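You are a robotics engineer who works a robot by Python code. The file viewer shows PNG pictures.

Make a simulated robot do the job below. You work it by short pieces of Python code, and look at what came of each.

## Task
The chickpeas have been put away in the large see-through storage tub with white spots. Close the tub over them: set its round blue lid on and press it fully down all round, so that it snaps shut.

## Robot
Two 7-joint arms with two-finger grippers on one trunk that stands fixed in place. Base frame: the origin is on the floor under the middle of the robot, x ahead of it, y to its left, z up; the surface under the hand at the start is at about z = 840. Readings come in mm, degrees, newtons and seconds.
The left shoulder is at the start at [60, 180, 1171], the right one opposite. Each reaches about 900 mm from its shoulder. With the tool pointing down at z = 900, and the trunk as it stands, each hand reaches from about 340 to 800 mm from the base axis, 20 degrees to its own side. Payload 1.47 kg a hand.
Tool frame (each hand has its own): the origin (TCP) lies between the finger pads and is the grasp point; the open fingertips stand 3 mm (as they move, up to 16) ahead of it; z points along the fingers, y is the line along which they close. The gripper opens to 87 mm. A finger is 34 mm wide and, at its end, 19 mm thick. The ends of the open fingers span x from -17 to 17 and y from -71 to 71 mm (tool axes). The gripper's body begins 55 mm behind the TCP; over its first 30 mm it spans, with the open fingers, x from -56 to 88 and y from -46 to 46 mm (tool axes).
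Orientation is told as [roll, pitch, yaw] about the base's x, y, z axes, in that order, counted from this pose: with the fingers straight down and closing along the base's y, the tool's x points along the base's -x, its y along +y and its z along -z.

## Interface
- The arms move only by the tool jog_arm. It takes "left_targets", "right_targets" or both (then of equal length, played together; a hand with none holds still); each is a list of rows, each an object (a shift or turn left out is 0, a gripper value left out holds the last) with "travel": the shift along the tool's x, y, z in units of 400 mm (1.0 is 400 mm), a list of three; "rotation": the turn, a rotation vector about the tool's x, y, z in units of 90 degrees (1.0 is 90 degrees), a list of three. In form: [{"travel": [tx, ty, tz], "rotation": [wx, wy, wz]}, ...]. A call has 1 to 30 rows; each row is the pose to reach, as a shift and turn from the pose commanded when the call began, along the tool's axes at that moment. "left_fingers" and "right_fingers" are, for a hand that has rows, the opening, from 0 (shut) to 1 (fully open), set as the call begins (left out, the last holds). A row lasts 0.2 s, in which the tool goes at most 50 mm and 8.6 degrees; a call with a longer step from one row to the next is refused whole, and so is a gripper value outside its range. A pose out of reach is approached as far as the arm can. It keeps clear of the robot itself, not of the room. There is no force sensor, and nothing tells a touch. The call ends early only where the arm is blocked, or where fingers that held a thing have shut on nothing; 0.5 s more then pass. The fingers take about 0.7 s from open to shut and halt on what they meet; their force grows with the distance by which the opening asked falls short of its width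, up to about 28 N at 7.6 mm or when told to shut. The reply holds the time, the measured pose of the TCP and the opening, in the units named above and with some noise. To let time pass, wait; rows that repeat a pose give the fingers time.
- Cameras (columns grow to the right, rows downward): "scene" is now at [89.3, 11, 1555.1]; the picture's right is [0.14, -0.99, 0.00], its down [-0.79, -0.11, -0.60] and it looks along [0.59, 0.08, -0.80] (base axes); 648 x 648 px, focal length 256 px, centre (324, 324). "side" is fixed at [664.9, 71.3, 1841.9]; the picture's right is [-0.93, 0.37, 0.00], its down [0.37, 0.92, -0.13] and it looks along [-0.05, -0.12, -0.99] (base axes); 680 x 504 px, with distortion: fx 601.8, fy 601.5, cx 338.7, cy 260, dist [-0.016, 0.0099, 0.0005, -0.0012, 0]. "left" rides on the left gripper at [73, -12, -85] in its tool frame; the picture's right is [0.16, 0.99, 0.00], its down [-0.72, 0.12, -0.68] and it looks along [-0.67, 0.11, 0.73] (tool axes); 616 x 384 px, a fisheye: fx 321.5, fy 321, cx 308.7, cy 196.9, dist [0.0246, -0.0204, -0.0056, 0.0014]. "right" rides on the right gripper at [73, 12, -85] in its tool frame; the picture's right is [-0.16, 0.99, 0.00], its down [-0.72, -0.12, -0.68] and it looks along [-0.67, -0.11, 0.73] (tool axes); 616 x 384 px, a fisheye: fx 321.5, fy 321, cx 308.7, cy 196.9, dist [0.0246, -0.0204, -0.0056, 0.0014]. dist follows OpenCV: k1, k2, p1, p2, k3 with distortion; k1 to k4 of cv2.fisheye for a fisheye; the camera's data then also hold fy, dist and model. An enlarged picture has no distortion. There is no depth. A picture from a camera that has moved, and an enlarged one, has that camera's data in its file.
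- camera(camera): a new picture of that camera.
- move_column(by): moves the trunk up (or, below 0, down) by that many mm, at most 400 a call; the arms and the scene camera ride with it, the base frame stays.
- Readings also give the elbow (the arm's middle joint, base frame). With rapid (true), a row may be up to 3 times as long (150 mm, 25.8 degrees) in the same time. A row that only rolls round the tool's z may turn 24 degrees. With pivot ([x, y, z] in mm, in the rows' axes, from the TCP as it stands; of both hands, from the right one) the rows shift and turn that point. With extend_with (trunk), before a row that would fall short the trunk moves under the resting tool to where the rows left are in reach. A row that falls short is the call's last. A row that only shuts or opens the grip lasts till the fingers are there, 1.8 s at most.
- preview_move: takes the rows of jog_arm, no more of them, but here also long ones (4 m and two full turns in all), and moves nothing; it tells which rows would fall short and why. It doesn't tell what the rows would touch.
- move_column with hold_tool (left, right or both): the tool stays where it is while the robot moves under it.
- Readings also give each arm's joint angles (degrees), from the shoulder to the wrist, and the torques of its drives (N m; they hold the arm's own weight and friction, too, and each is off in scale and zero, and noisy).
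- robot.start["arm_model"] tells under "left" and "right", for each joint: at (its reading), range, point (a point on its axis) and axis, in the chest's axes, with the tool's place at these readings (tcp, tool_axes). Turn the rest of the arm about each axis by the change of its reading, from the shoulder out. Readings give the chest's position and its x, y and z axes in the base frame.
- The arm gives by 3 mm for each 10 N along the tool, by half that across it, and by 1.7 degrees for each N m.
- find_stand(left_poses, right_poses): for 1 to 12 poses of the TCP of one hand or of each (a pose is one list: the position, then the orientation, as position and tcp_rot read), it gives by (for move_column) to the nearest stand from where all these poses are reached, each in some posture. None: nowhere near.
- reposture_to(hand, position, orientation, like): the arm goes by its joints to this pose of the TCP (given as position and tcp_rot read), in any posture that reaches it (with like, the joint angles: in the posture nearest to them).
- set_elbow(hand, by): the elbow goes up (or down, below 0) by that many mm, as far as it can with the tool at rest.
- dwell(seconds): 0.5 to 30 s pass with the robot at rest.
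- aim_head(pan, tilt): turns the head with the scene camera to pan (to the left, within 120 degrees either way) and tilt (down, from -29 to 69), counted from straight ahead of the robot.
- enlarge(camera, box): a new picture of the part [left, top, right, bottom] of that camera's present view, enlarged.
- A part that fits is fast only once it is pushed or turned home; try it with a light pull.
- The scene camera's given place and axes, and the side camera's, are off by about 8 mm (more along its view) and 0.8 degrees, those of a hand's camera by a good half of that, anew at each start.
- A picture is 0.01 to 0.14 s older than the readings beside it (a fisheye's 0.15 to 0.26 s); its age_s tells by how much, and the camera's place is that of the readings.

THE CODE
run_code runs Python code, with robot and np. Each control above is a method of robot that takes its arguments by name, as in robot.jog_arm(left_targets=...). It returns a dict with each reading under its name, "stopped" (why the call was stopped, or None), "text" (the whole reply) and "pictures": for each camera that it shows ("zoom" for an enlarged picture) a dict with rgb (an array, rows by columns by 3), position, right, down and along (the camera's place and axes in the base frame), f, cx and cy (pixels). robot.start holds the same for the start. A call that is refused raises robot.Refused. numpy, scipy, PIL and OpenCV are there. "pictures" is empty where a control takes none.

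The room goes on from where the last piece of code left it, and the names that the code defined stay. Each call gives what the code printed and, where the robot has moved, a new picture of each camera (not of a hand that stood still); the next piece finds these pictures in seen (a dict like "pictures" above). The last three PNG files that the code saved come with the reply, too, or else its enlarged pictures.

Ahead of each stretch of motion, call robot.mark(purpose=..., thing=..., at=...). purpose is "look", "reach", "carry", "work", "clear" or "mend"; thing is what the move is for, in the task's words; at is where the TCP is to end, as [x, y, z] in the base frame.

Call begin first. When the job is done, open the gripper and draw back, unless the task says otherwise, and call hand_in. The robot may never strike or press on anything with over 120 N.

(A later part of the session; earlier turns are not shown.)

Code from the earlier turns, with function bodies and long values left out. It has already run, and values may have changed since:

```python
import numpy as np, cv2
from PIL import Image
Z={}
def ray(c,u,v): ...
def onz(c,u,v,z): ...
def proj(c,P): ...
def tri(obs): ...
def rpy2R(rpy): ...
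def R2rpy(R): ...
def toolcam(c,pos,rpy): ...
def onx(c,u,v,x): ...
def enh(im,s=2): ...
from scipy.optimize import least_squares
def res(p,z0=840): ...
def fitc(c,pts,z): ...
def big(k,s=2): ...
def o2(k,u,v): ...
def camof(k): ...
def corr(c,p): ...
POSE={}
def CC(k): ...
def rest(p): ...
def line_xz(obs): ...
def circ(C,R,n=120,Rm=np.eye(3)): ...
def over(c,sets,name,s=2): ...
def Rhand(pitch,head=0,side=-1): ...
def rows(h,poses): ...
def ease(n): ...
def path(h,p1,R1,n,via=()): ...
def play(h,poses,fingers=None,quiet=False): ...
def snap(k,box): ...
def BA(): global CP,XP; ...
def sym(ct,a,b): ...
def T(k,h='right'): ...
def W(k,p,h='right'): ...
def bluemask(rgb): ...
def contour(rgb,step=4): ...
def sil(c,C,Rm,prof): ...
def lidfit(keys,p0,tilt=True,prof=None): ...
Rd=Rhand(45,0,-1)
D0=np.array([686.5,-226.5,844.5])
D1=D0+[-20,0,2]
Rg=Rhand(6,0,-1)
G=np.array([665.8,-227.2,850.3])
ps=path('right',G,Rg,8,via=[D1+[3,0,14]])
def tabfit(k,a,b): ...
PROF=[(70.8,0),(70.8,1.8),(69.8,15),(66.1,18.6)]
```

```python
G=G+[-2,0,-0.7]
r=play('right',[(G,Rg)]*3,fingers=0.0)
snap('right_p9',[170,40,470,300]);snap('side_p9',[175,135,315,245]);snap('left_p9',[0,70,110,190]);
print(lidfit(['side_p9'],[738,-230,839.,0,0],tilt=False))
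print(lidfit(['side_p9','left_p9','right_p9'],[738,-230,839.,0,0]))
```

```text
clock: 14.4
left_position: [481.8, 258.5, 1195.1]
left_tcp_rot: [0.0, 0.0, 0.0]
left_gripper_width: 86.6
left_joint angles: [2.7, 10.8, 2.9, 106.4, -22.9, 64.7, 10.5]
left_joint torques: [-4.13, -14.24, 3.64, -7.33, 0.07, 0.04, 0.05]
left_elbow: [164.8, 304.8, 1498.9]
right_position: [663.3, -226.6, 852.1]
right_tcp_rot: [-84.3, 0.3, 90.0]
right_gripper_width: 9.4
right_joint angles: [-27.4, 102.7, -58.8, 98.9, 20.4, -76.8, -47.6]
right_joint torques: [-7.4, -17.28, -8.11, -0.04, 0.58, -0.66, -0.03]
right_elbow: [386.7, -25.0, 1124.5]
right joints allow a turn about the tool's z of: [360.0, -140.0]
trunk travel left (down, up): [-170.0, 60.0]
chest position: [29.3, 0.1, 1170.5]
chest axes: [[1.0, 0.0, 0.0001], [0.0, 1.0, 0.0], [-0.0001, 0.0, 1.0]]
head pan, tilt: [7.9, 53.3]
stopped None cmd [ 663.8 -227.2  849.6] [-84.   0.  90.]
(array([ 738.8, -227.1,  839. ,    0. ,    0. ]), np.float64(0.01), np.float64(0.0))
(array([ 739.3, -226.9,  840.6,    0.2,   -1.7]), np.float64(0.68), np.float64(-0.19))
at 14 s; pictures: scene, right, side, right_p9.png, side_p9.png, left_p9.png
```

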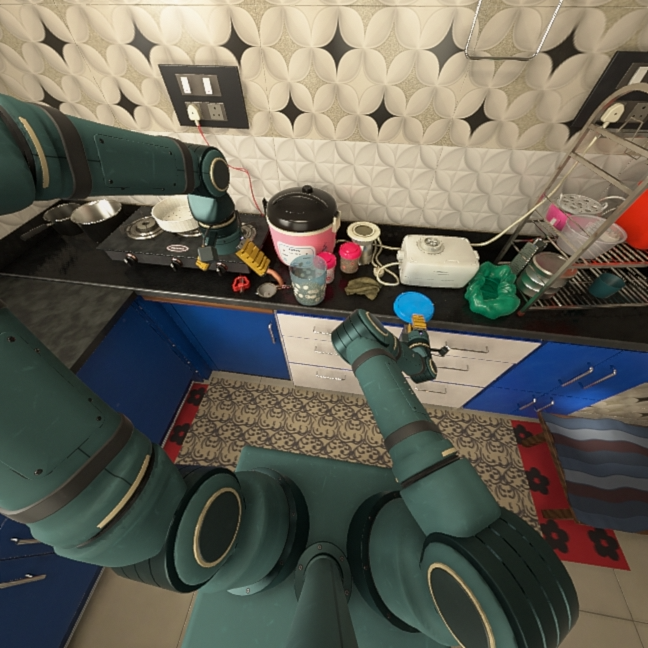

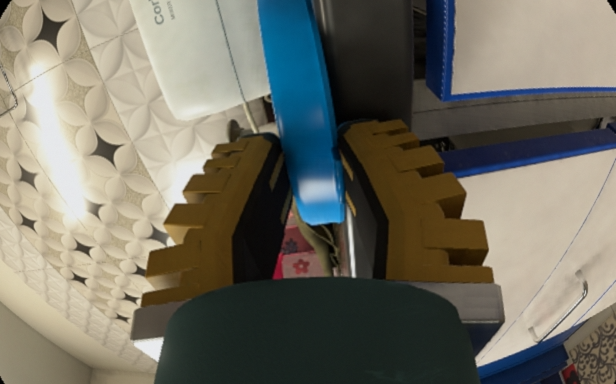

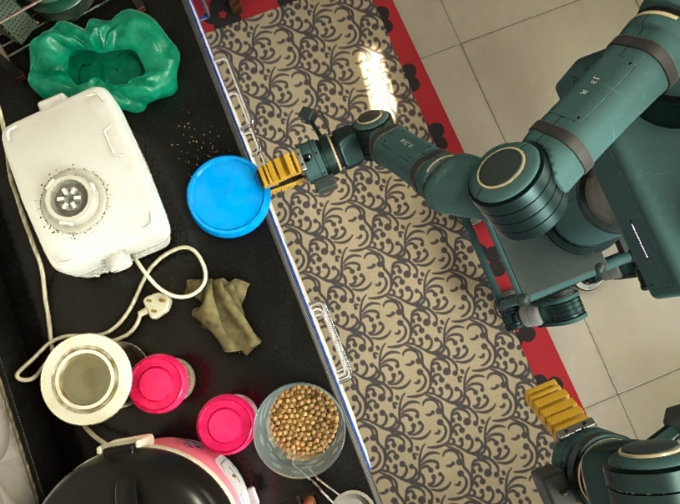

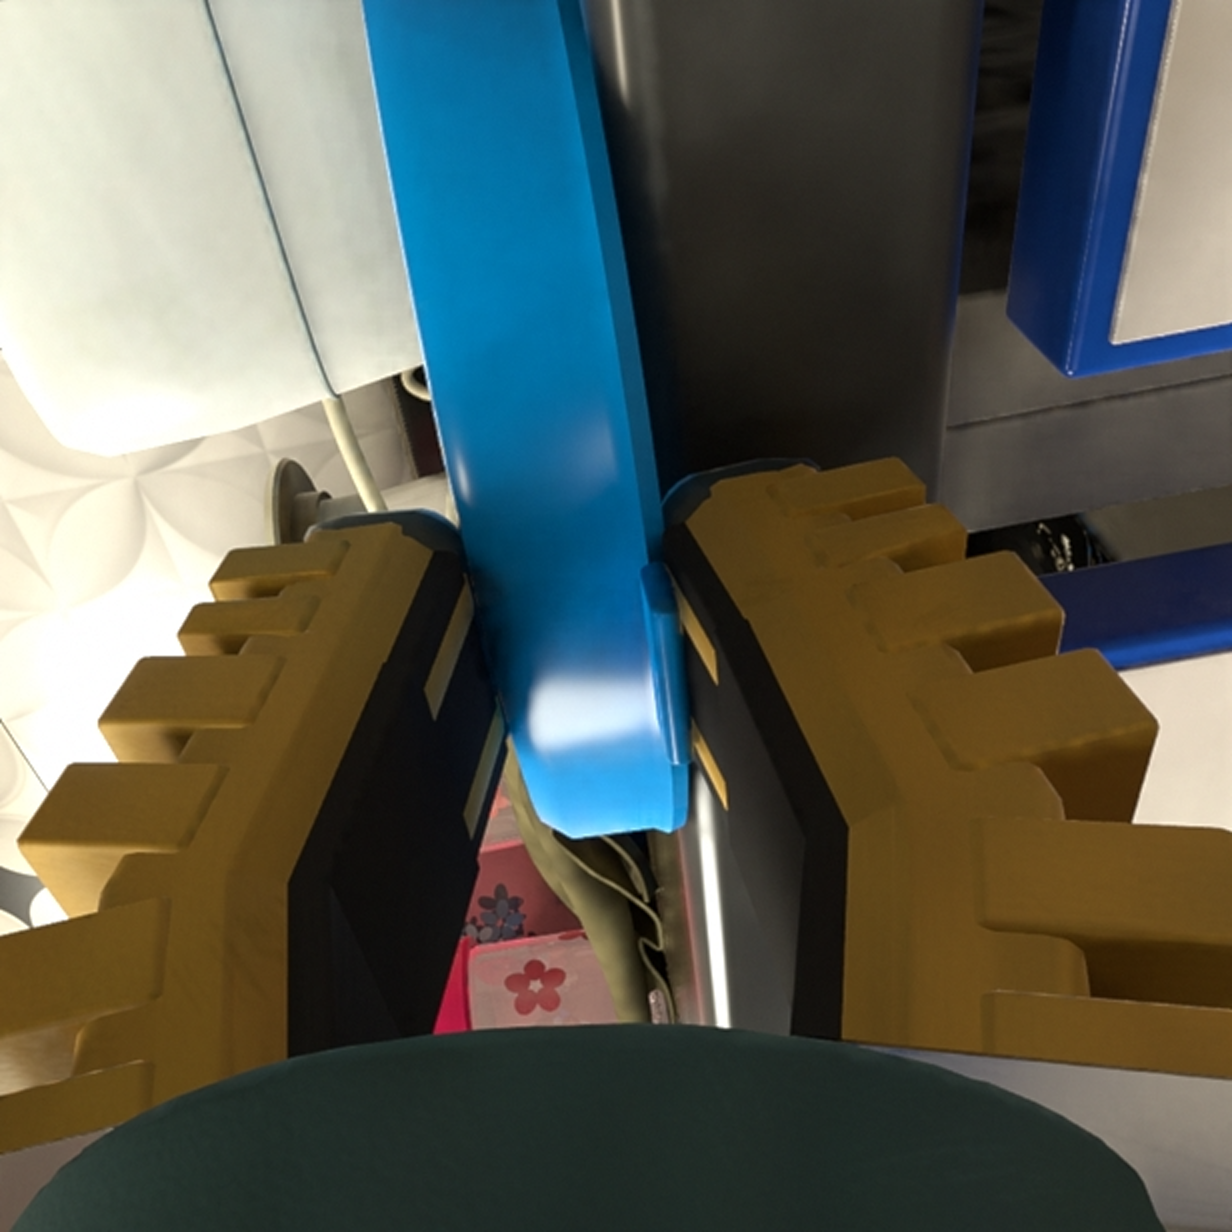

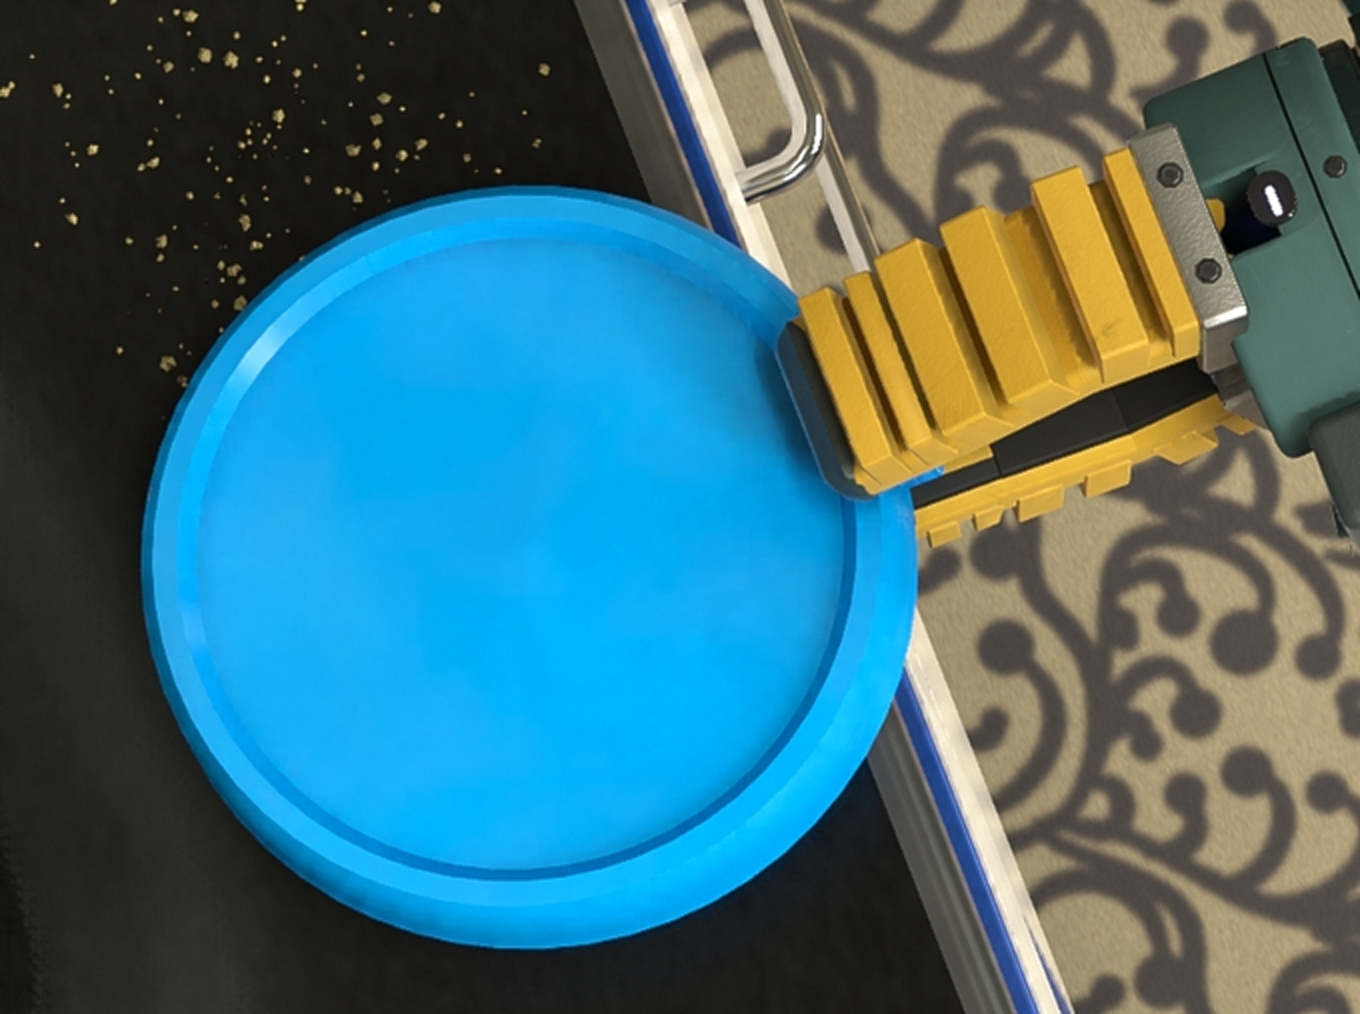

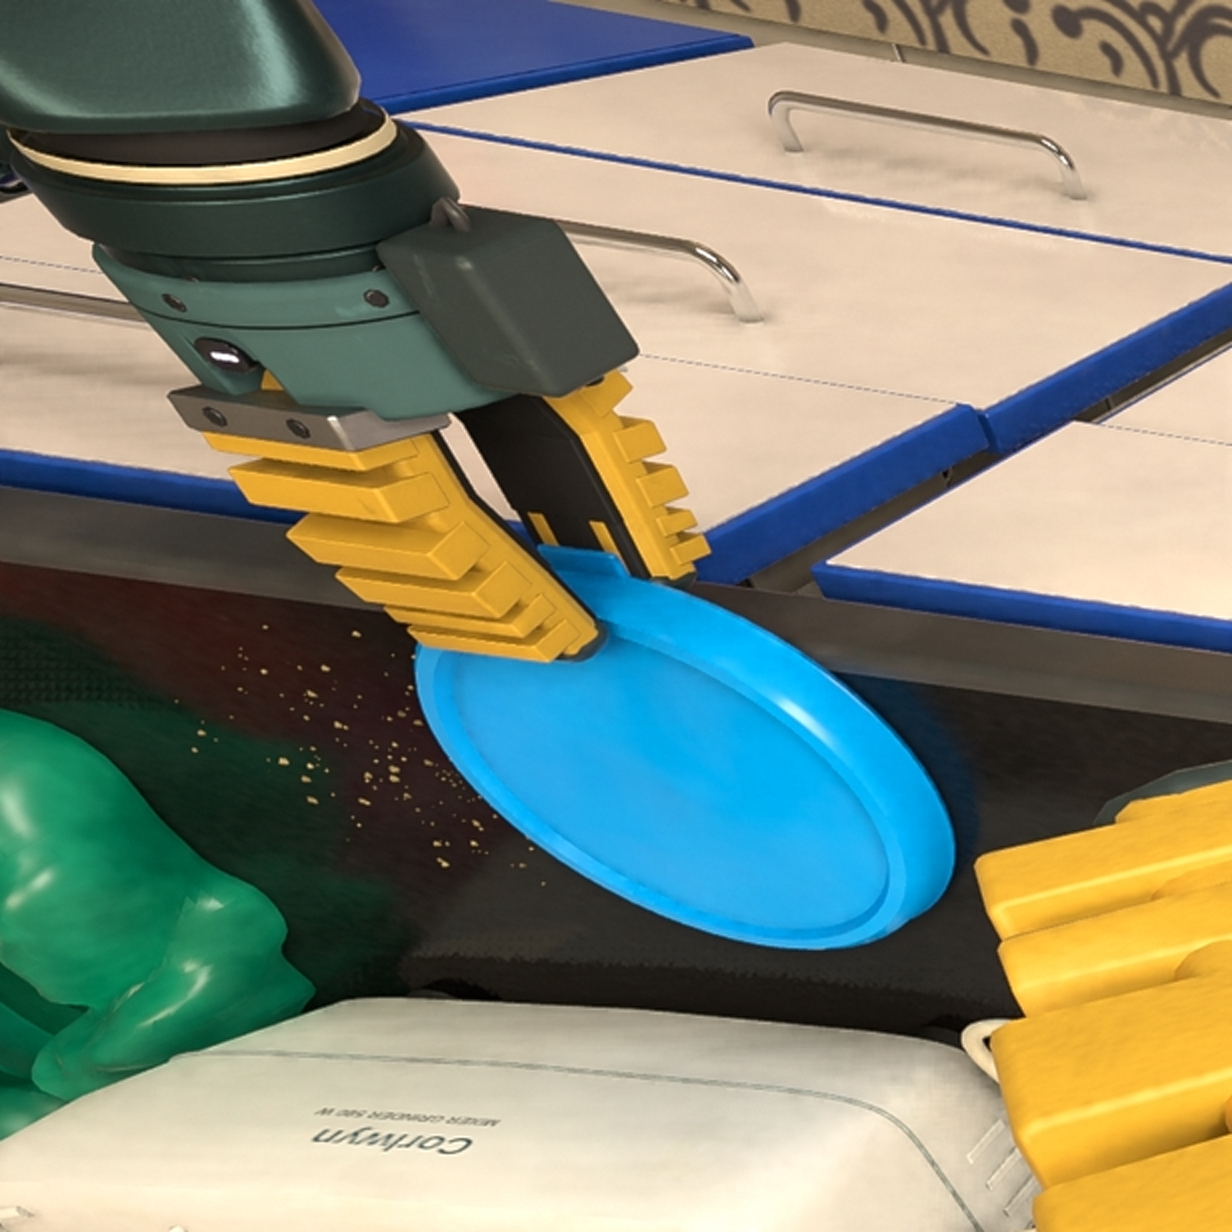

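```python
robot.mark(purpose='carry',thing='round blue lid',at=[680,135,985])
r=play('right',path('right',G+[6,0,28],Rg,5))
snap('right_p10',[170,40,470,300]);snap('side_p10',[170,125,320,245]);snap('left_p10',[0,70,110,195]);
print(lidfit(['side_p10','left_p10','right_p10'],[745,-227,866.,0,0]))
```

```text
clock: 15.9
left_position: [481.8, 258.5, 1195.1]
left_tcp_rot: [0.0, 0.0, 0.0]
left_gripper_width: 86.6
left_joint angles: [2.7, 10.8, 3.0, 106.4, -22.9, 64.7, 10.5]
left_joint torques: [-3.83, -13.81, 3.5, -6.77, 0.03, 0.01, 0.07]
left_elbow: [164.8, 304.8, 1498.9]
right_position: [670.7, -227.3, 879.6]
right_tcp_rot: [-84.2, 0.3, 90.0]
right_gripper_width: 64.1
right_joint angles: [-29.1, 99.6, -60.2, 101.3, 17.9, -75.8, -46.4]
right_joint torques: [-7.06, -18.57, -9.61, -0.65, 0.82, -1.0, 0.05]
right_elbow: [387.5, -13.4, 1147.7]
right joints allow a turn about the tool's z of: [360.0, -140.0]
trunk travel left (down, up): [-170.0, 60.0]
chest position: [29.4, 0.1, 1170.4]
chest axes: [[1.0, 0.0, 0.0], [0.0, 1.0, 0.0], [0.0, 0.0, 1.0]]
head pan, tilt: [7.9, 53.3]
stopped None cmd [ 669.8 -227.2  877.6] [-84.   0.  90.]
(array([ 747. , -228.2,  842.1,    0.4,    1.2]), np.float64(0.69), np.float64(0.09))
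at 16 s; pictures: scene, right, side, right_p10.png, side_p10.png, left_p10.png
```

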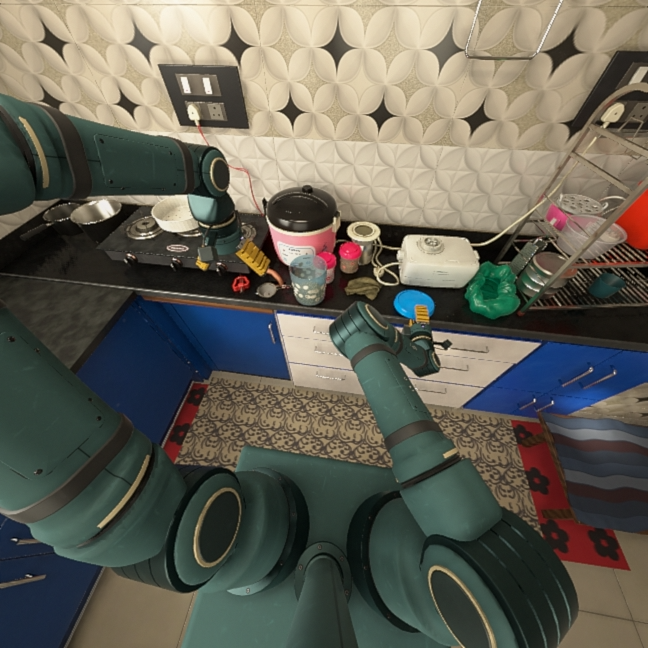

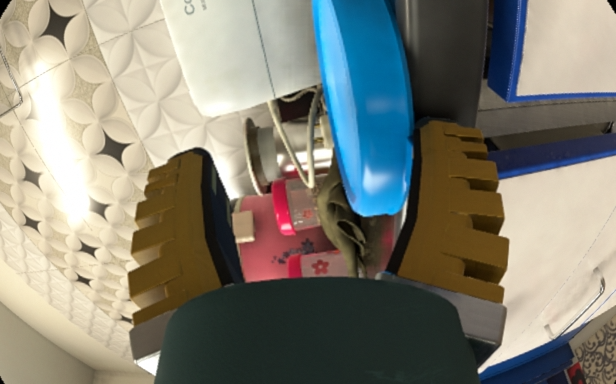

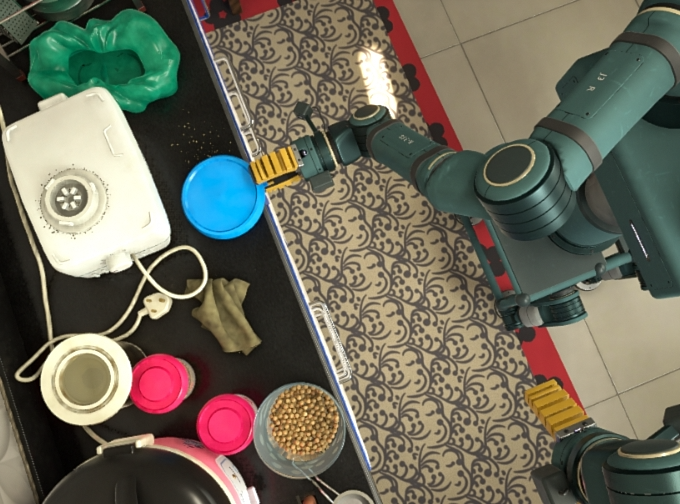

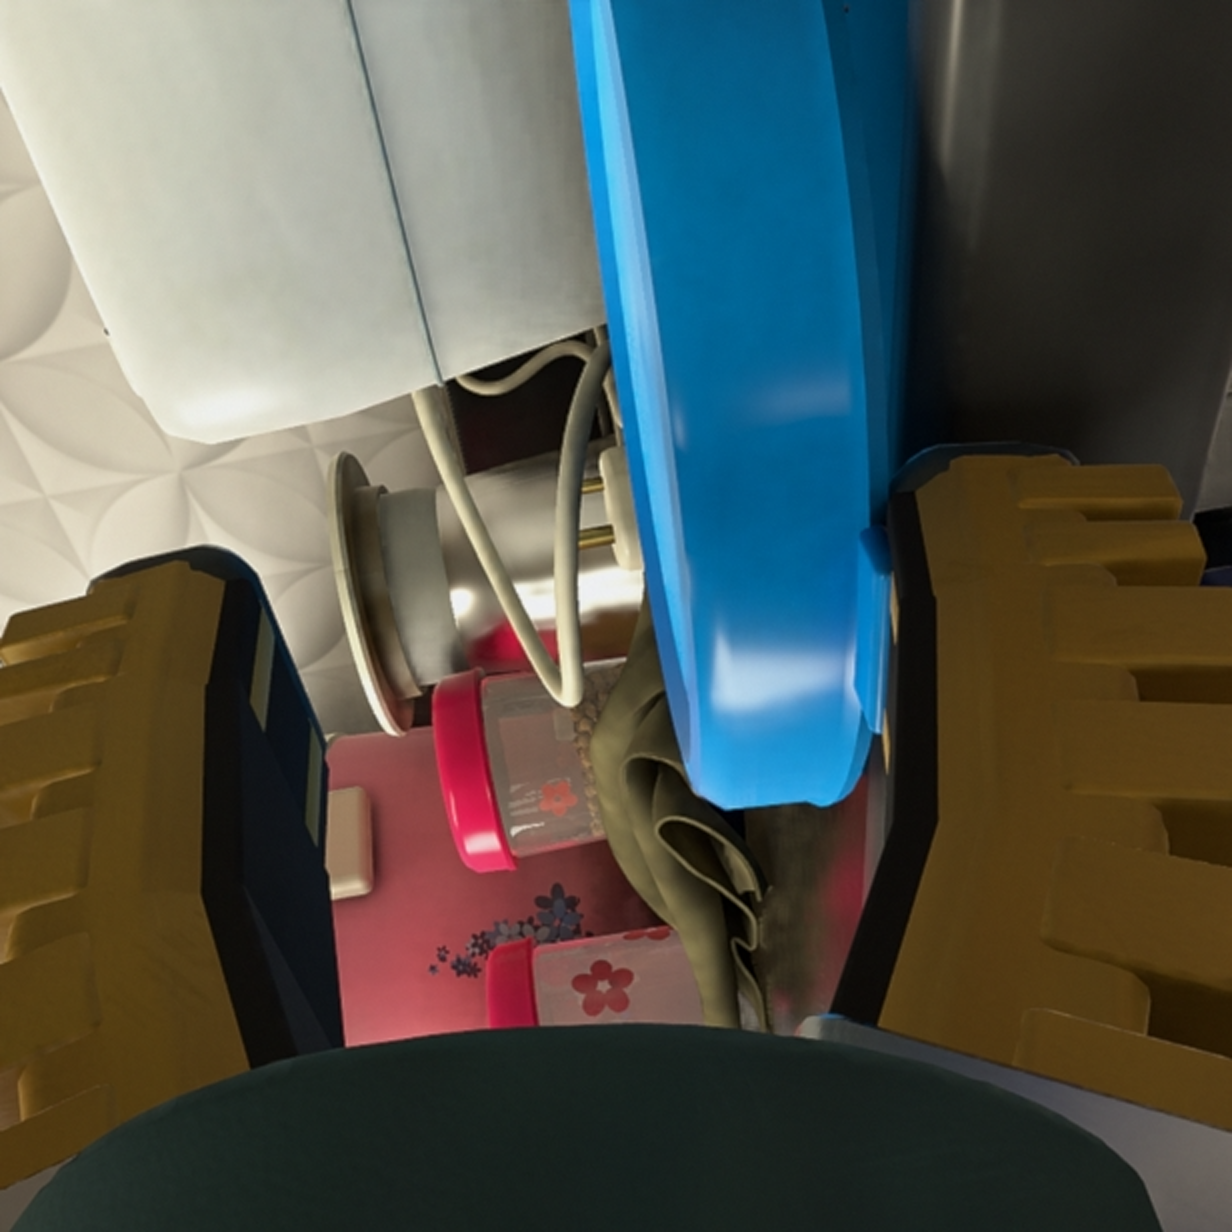

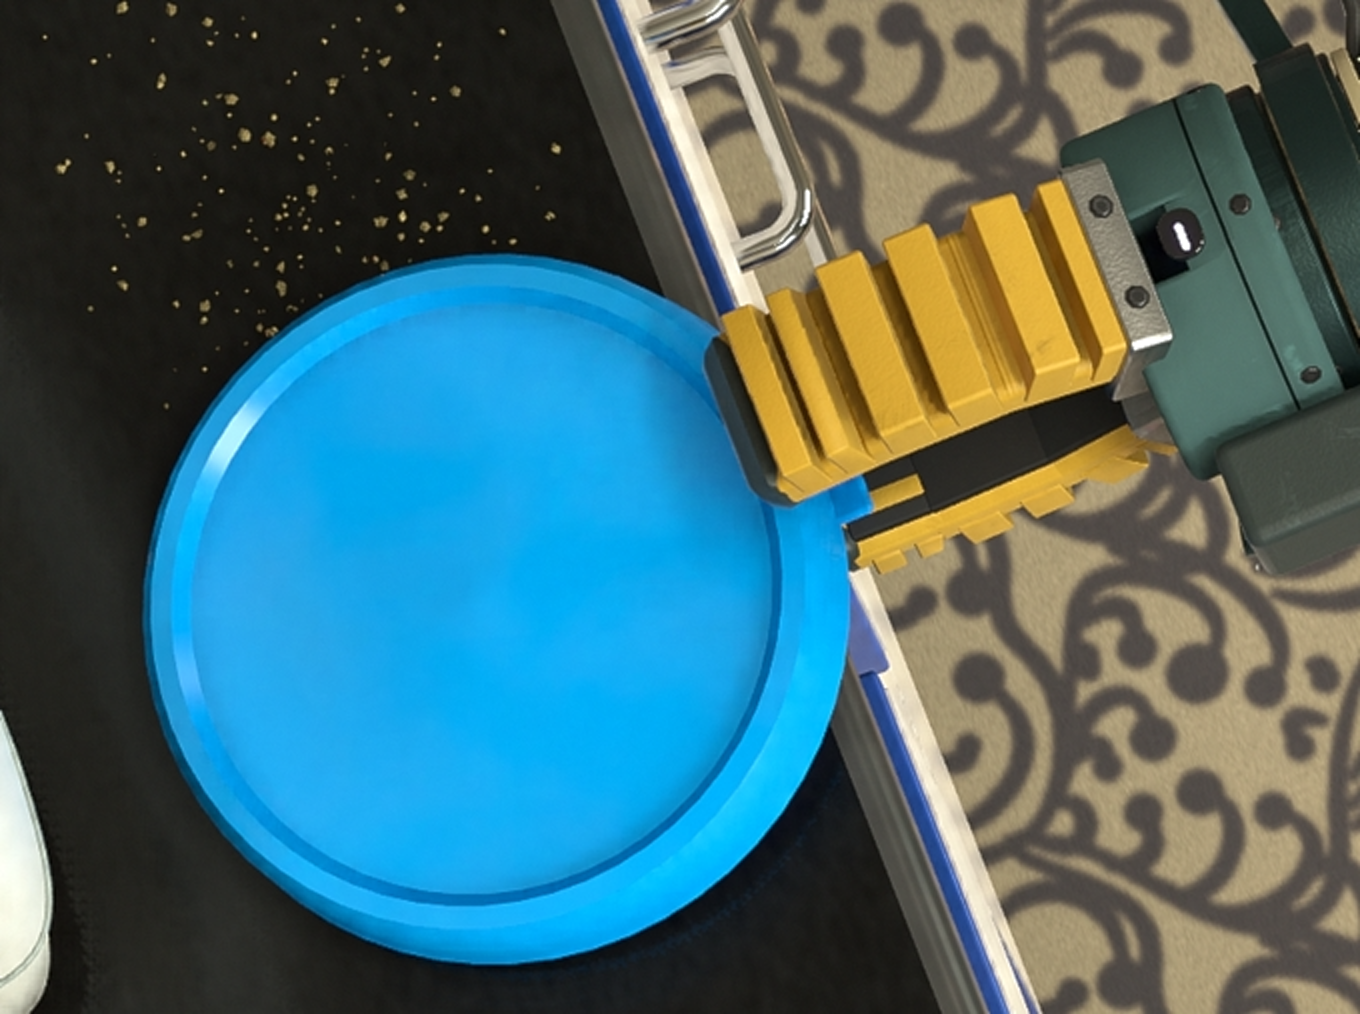

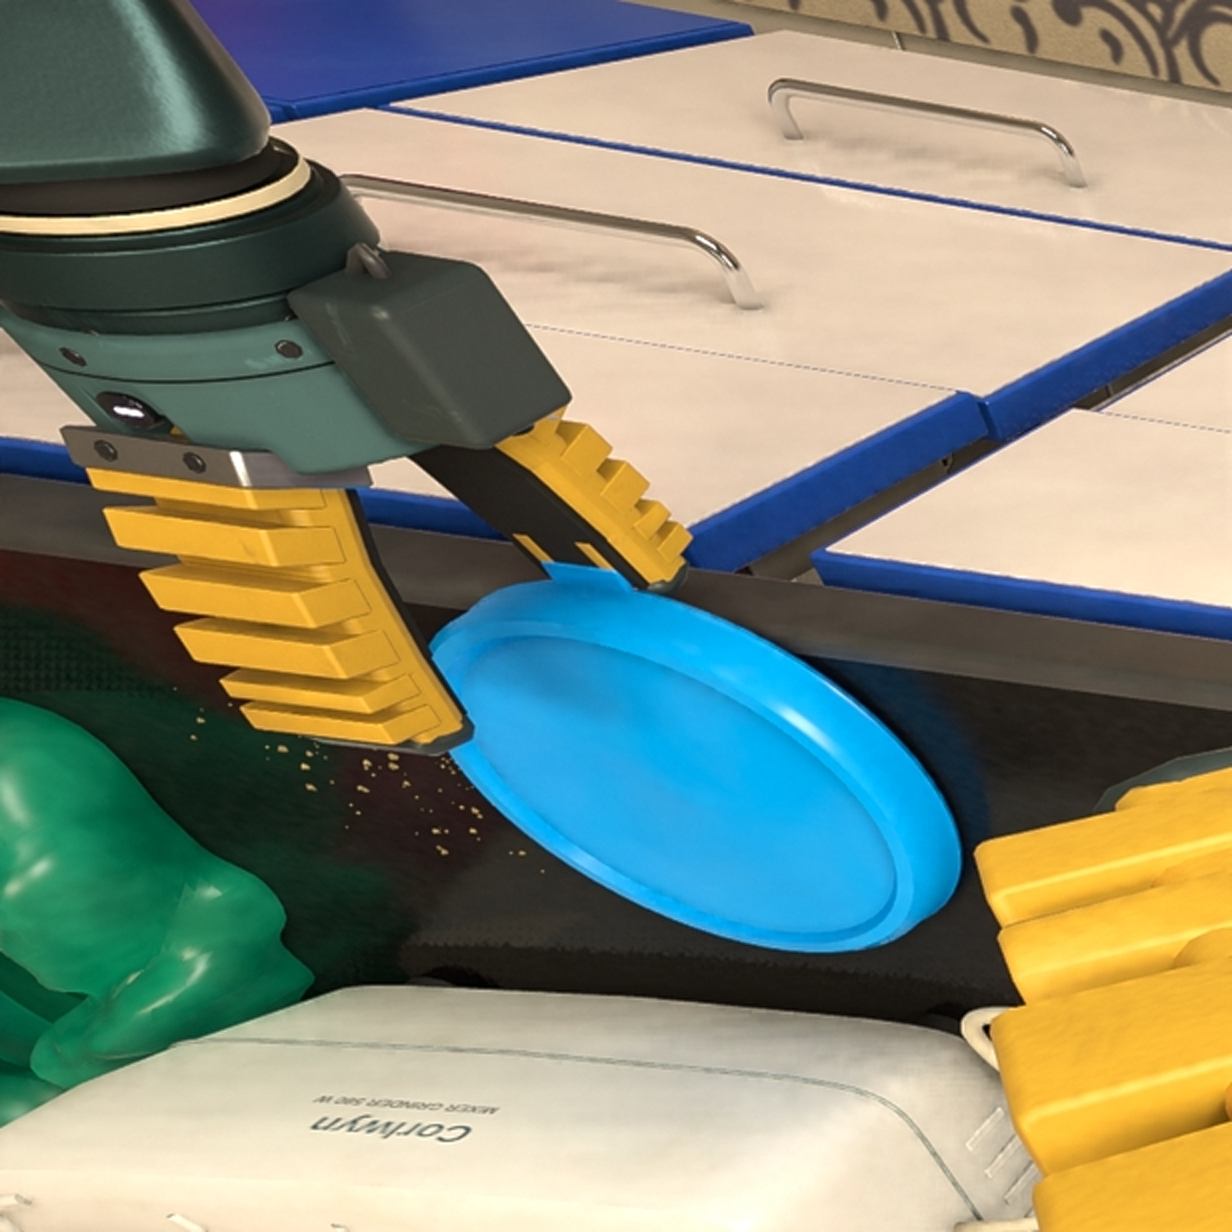

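```python
snap('right_p11',[170,40,470,300]);snap('side_p11',[170,125,320,245]);snap('scene_p11',[385,277,455,347]);Z['left_p11']=robot.enlarge(camera='left',box=[0,70,110,195])['pictures']['zoom']
print(lidfit(['side_p11','left_p11','scene_p11'],[745,-227,842.,0,0]))
print(lidfit(['side_p11'],[745,-227,843.,0,2.5],tilt=False))
for nm,a,b in [('low front',(890,592),(882,718)),('up front',(262,608),(322,752))]:
    p,e=sym(T('right_p10'),a,b);print(nm,p,e,W('right_p10',p))
```

```text
(array([ 748.3, -228.6,  841.7,    0.5,    1.2]), np.float64(1.13), np.float64(-0.26))
(array([ 746.8, -228.2,  843. ,    0. ,    2.5]), np.float64(0.0), np.float64(0.0))
low front [ 8.1 32.6  0.3] [-0.2 -0.   0.3  0. ] [ 667.7 -227.5  847.1]
up front [ 10.4 -29.5   7.4] [-0.1  0.   0.1 -0. ] [ 681.  -227.2  908.2]
at 16 s; pictures: right_p11.png, side_p11.png, scene_p11.png
```

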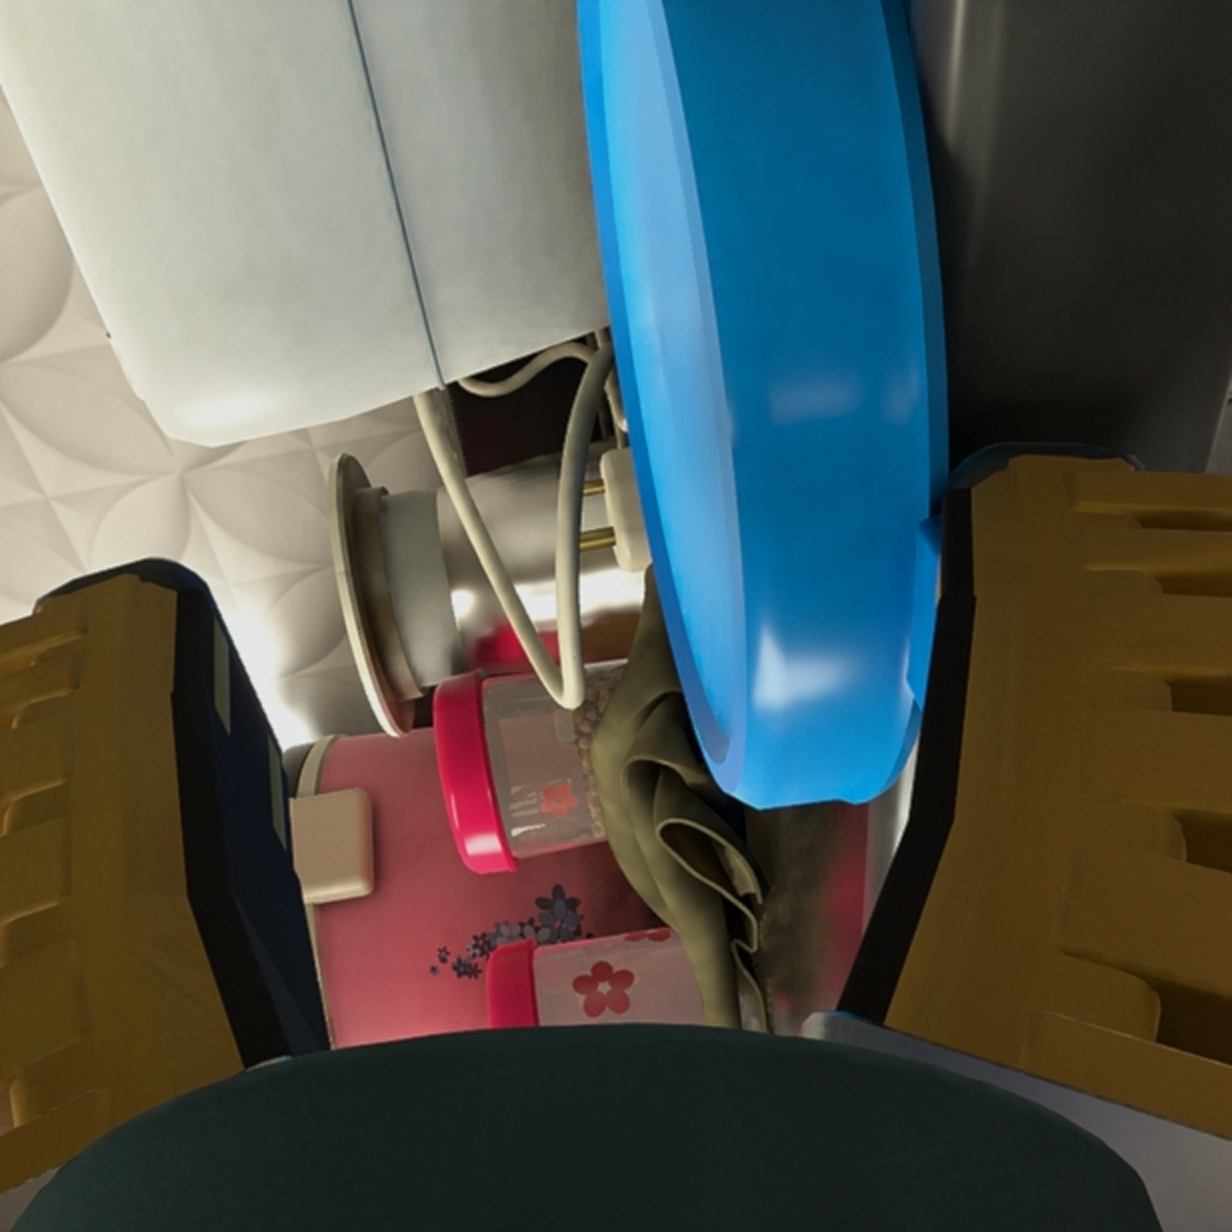

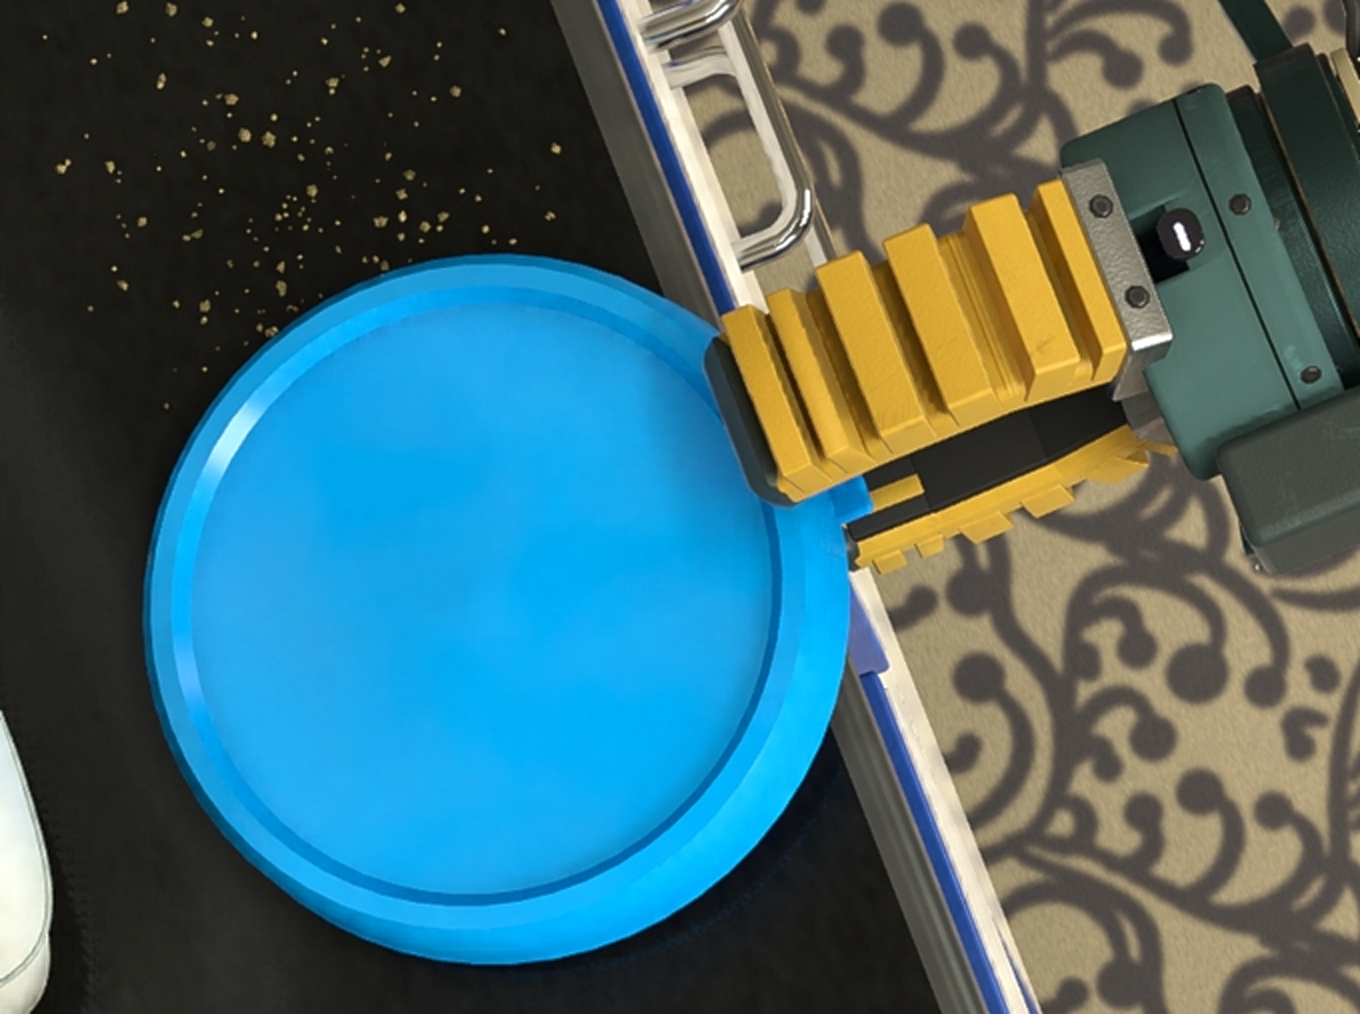

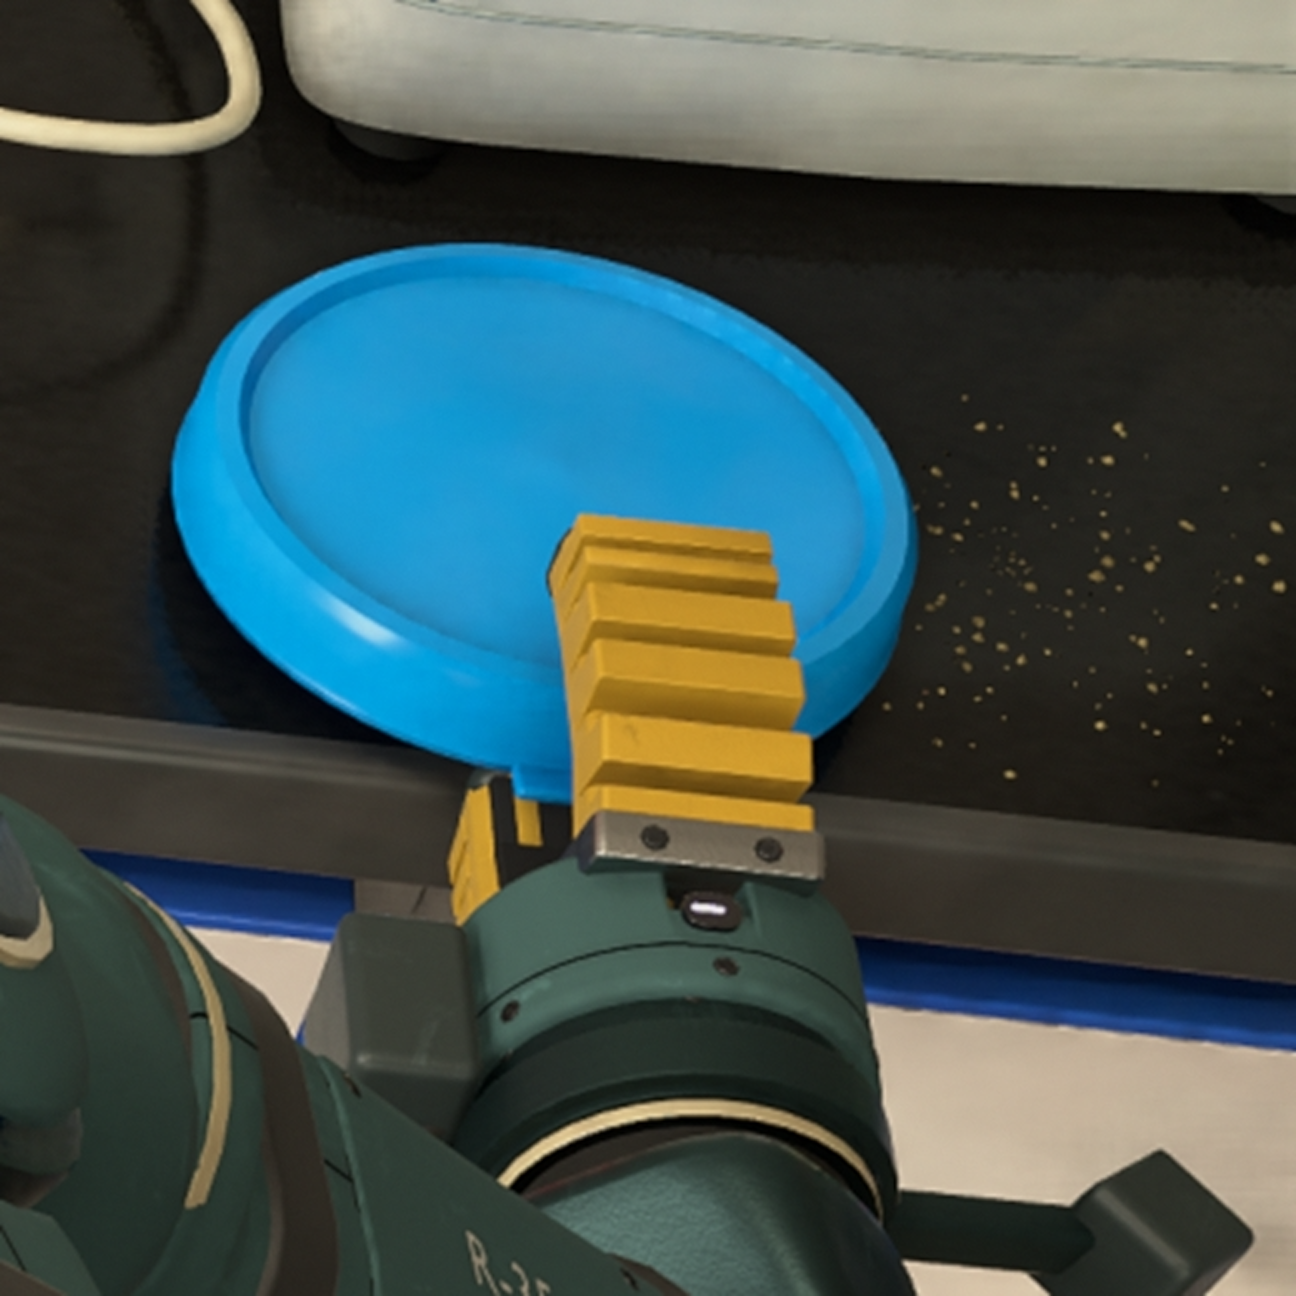

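```python
for k in ('right_p10','right_p11','side_p10','side_p11','scene_p11','left_p10','left_p11'): print(k,Z[k]['age_s'])
print({k:v['age_s'] for k,v in r['pictures'].items()},{k:v['age_s'] for k,v in seen.items()})
q=robot.camera(camera='right');print(q['text'],q['taken'],q['pictures']['right']['age_s'])
Image.fromarray(np.vstack([r['pictures']['right']['rgb'],seen['right']['rgb'],q['pictures']['right']['rgb']])).save('seq.png') if 'right' in r['pictures'] else Image.fromarray(np.vstack([seen['right']['rgb'],q['pictures']['right']['rgb']])).save('seq.png')
big('left_p11')
```

```text
right_p10 0.217
right_p11 0.216
side_p10 0.088
side_p11 0.088
scene_p11 0.098
left_p10 0.182
left_p11 0.182
{} {'scene': 0.098, 'right': 0.216, 'left': 0.182, 'side': 0.088}
taken  0.216
at 16 s; pictures: seq.png, left_p11.png
```

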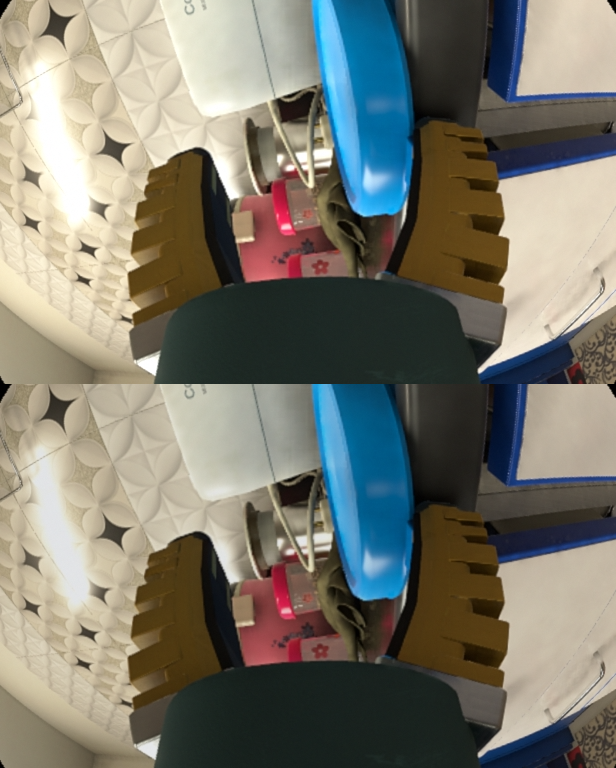

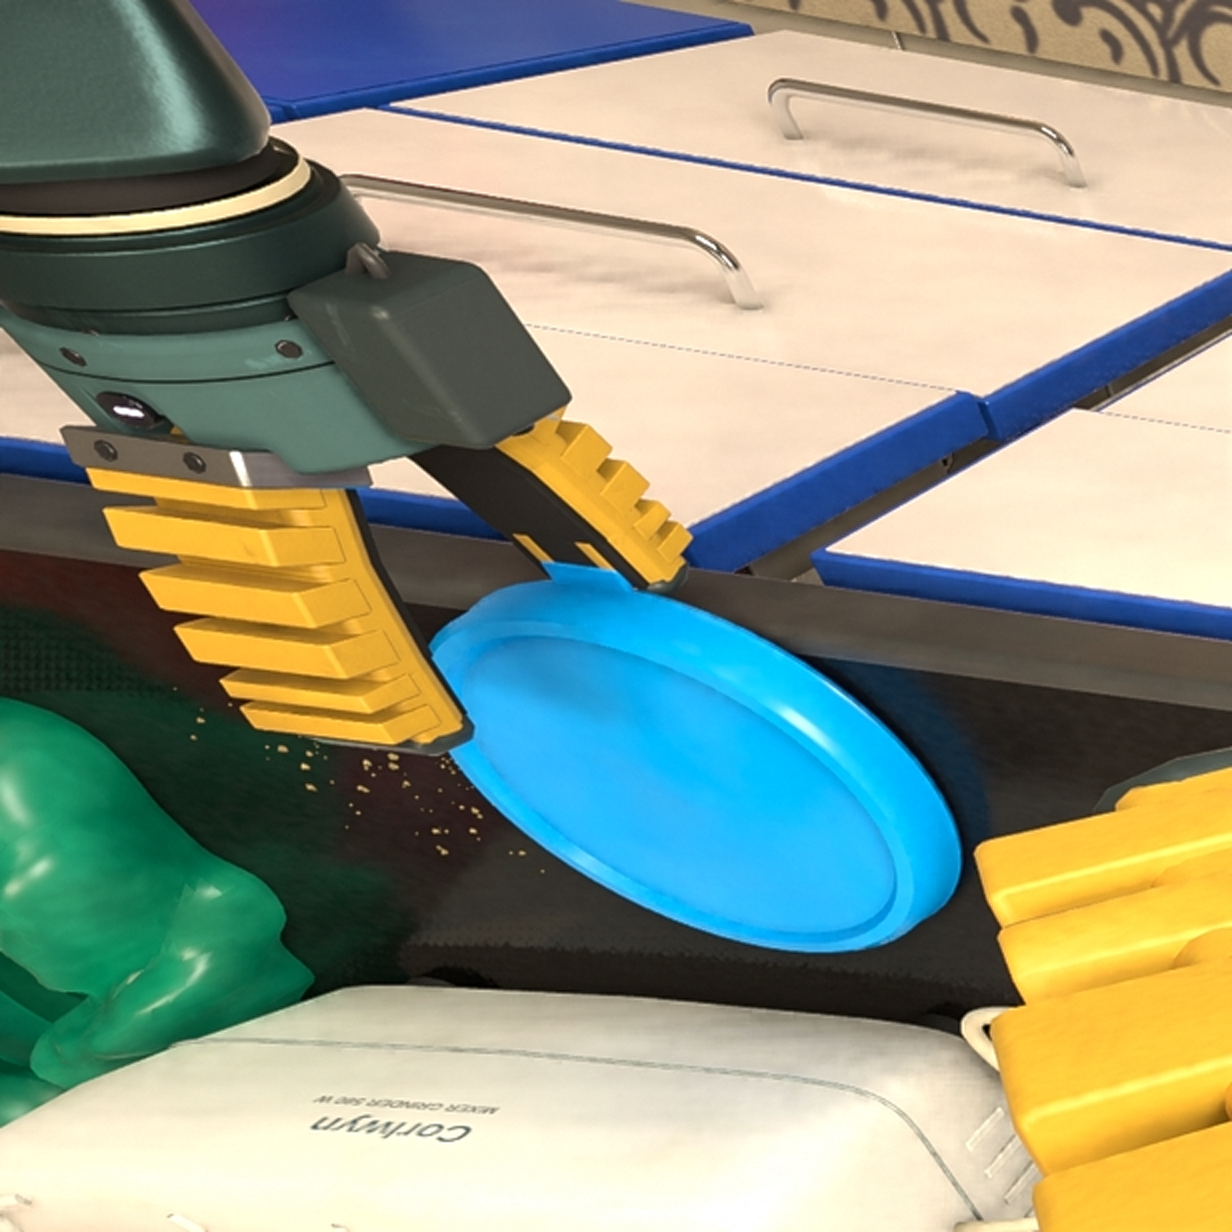

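```python
G=np.array([666.5,-228.0,850.4])
ps=[(np.array(p),Rg) for p in ([667.5,-227.2,877.3],[664,-227.2,875.5],[662.8,-227.3,870],[663.2,-227.6,861],[665.2,-227.9,853.5],G)]
robot.mark(purpose='mend',thing='round blue lid',at=G.tolist())
r=play('right',ps,fingers=0.68)
snap('right_p12',[170,40,470,300]);snap('side_p12',[170,125,320,245]);Z['left_p12']=robot.enlarge(camera='left',box=[0,70,110,195])['pictures']['zoom']
print(lidfit(['side_p12'],[741,-227,839.,0,0],tilt=False))
print(lidfit(['side_p12','left_p12'],[741,-227,839.,0,0]))
```

```text
clock: 17.7
left_position: [481.8, 258.6, 1195.1]
left_tcp_rot: [0.0, 0.0, 0.0]
left_gripper_width: 86.6
left_joint angles: [2.7, 10.8, 2.9, 106.4, -22.9, 64.7, 10.5]
left_joint torques: [-3.77, -13.88, 3.25, -7.27, 0.05, 0.0, 0.05]
left_elbow: [164.8, 304.8, 1498.9]
right_position: [667.5, -228.4, 850.2]
right_tcp_rot: [-84.2, 0.3, 90.0]
right_gripper_width: 60.8
right_joint angles: [-27.0, 102.4, -58.8, 98.3, 19.9, -76.4, -47.9]
right_joint torques: [-7.01, -18.19, -9.26, -0.42, 0.83, -0.83, -0.01]
right_elbow: [387.9, -24.5, 1123.3]
right joints allow a turn about the tool's z of: [360.0, -140.0]
trunk travel left (down, up): [-170.0, 60.0]
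chest position: [29.4, 0.2, 1170.4]
chest axes: [[1.0, 0.0, 0.0], [0.0, 1.0, -0.0001], [0.0, 0.0001, 1.0]]
head pan, tilt: [7.9, 53.3]
stopped None cmd [ 666.5 -228.   850.4] [-84.   0.  90.]
(array([ 762.6, -226.6,  839. ,    0. ,    0. ]), np.float64(0.01), np.float64(0.0))
(array([ 762.9, -225.8,  841.7,    0.8,   -1.4]), np.float64(0.48), np.float64(-0.28))
at 18 s; pictures: scene, right, side, right_p12.png, side_p12.png
```

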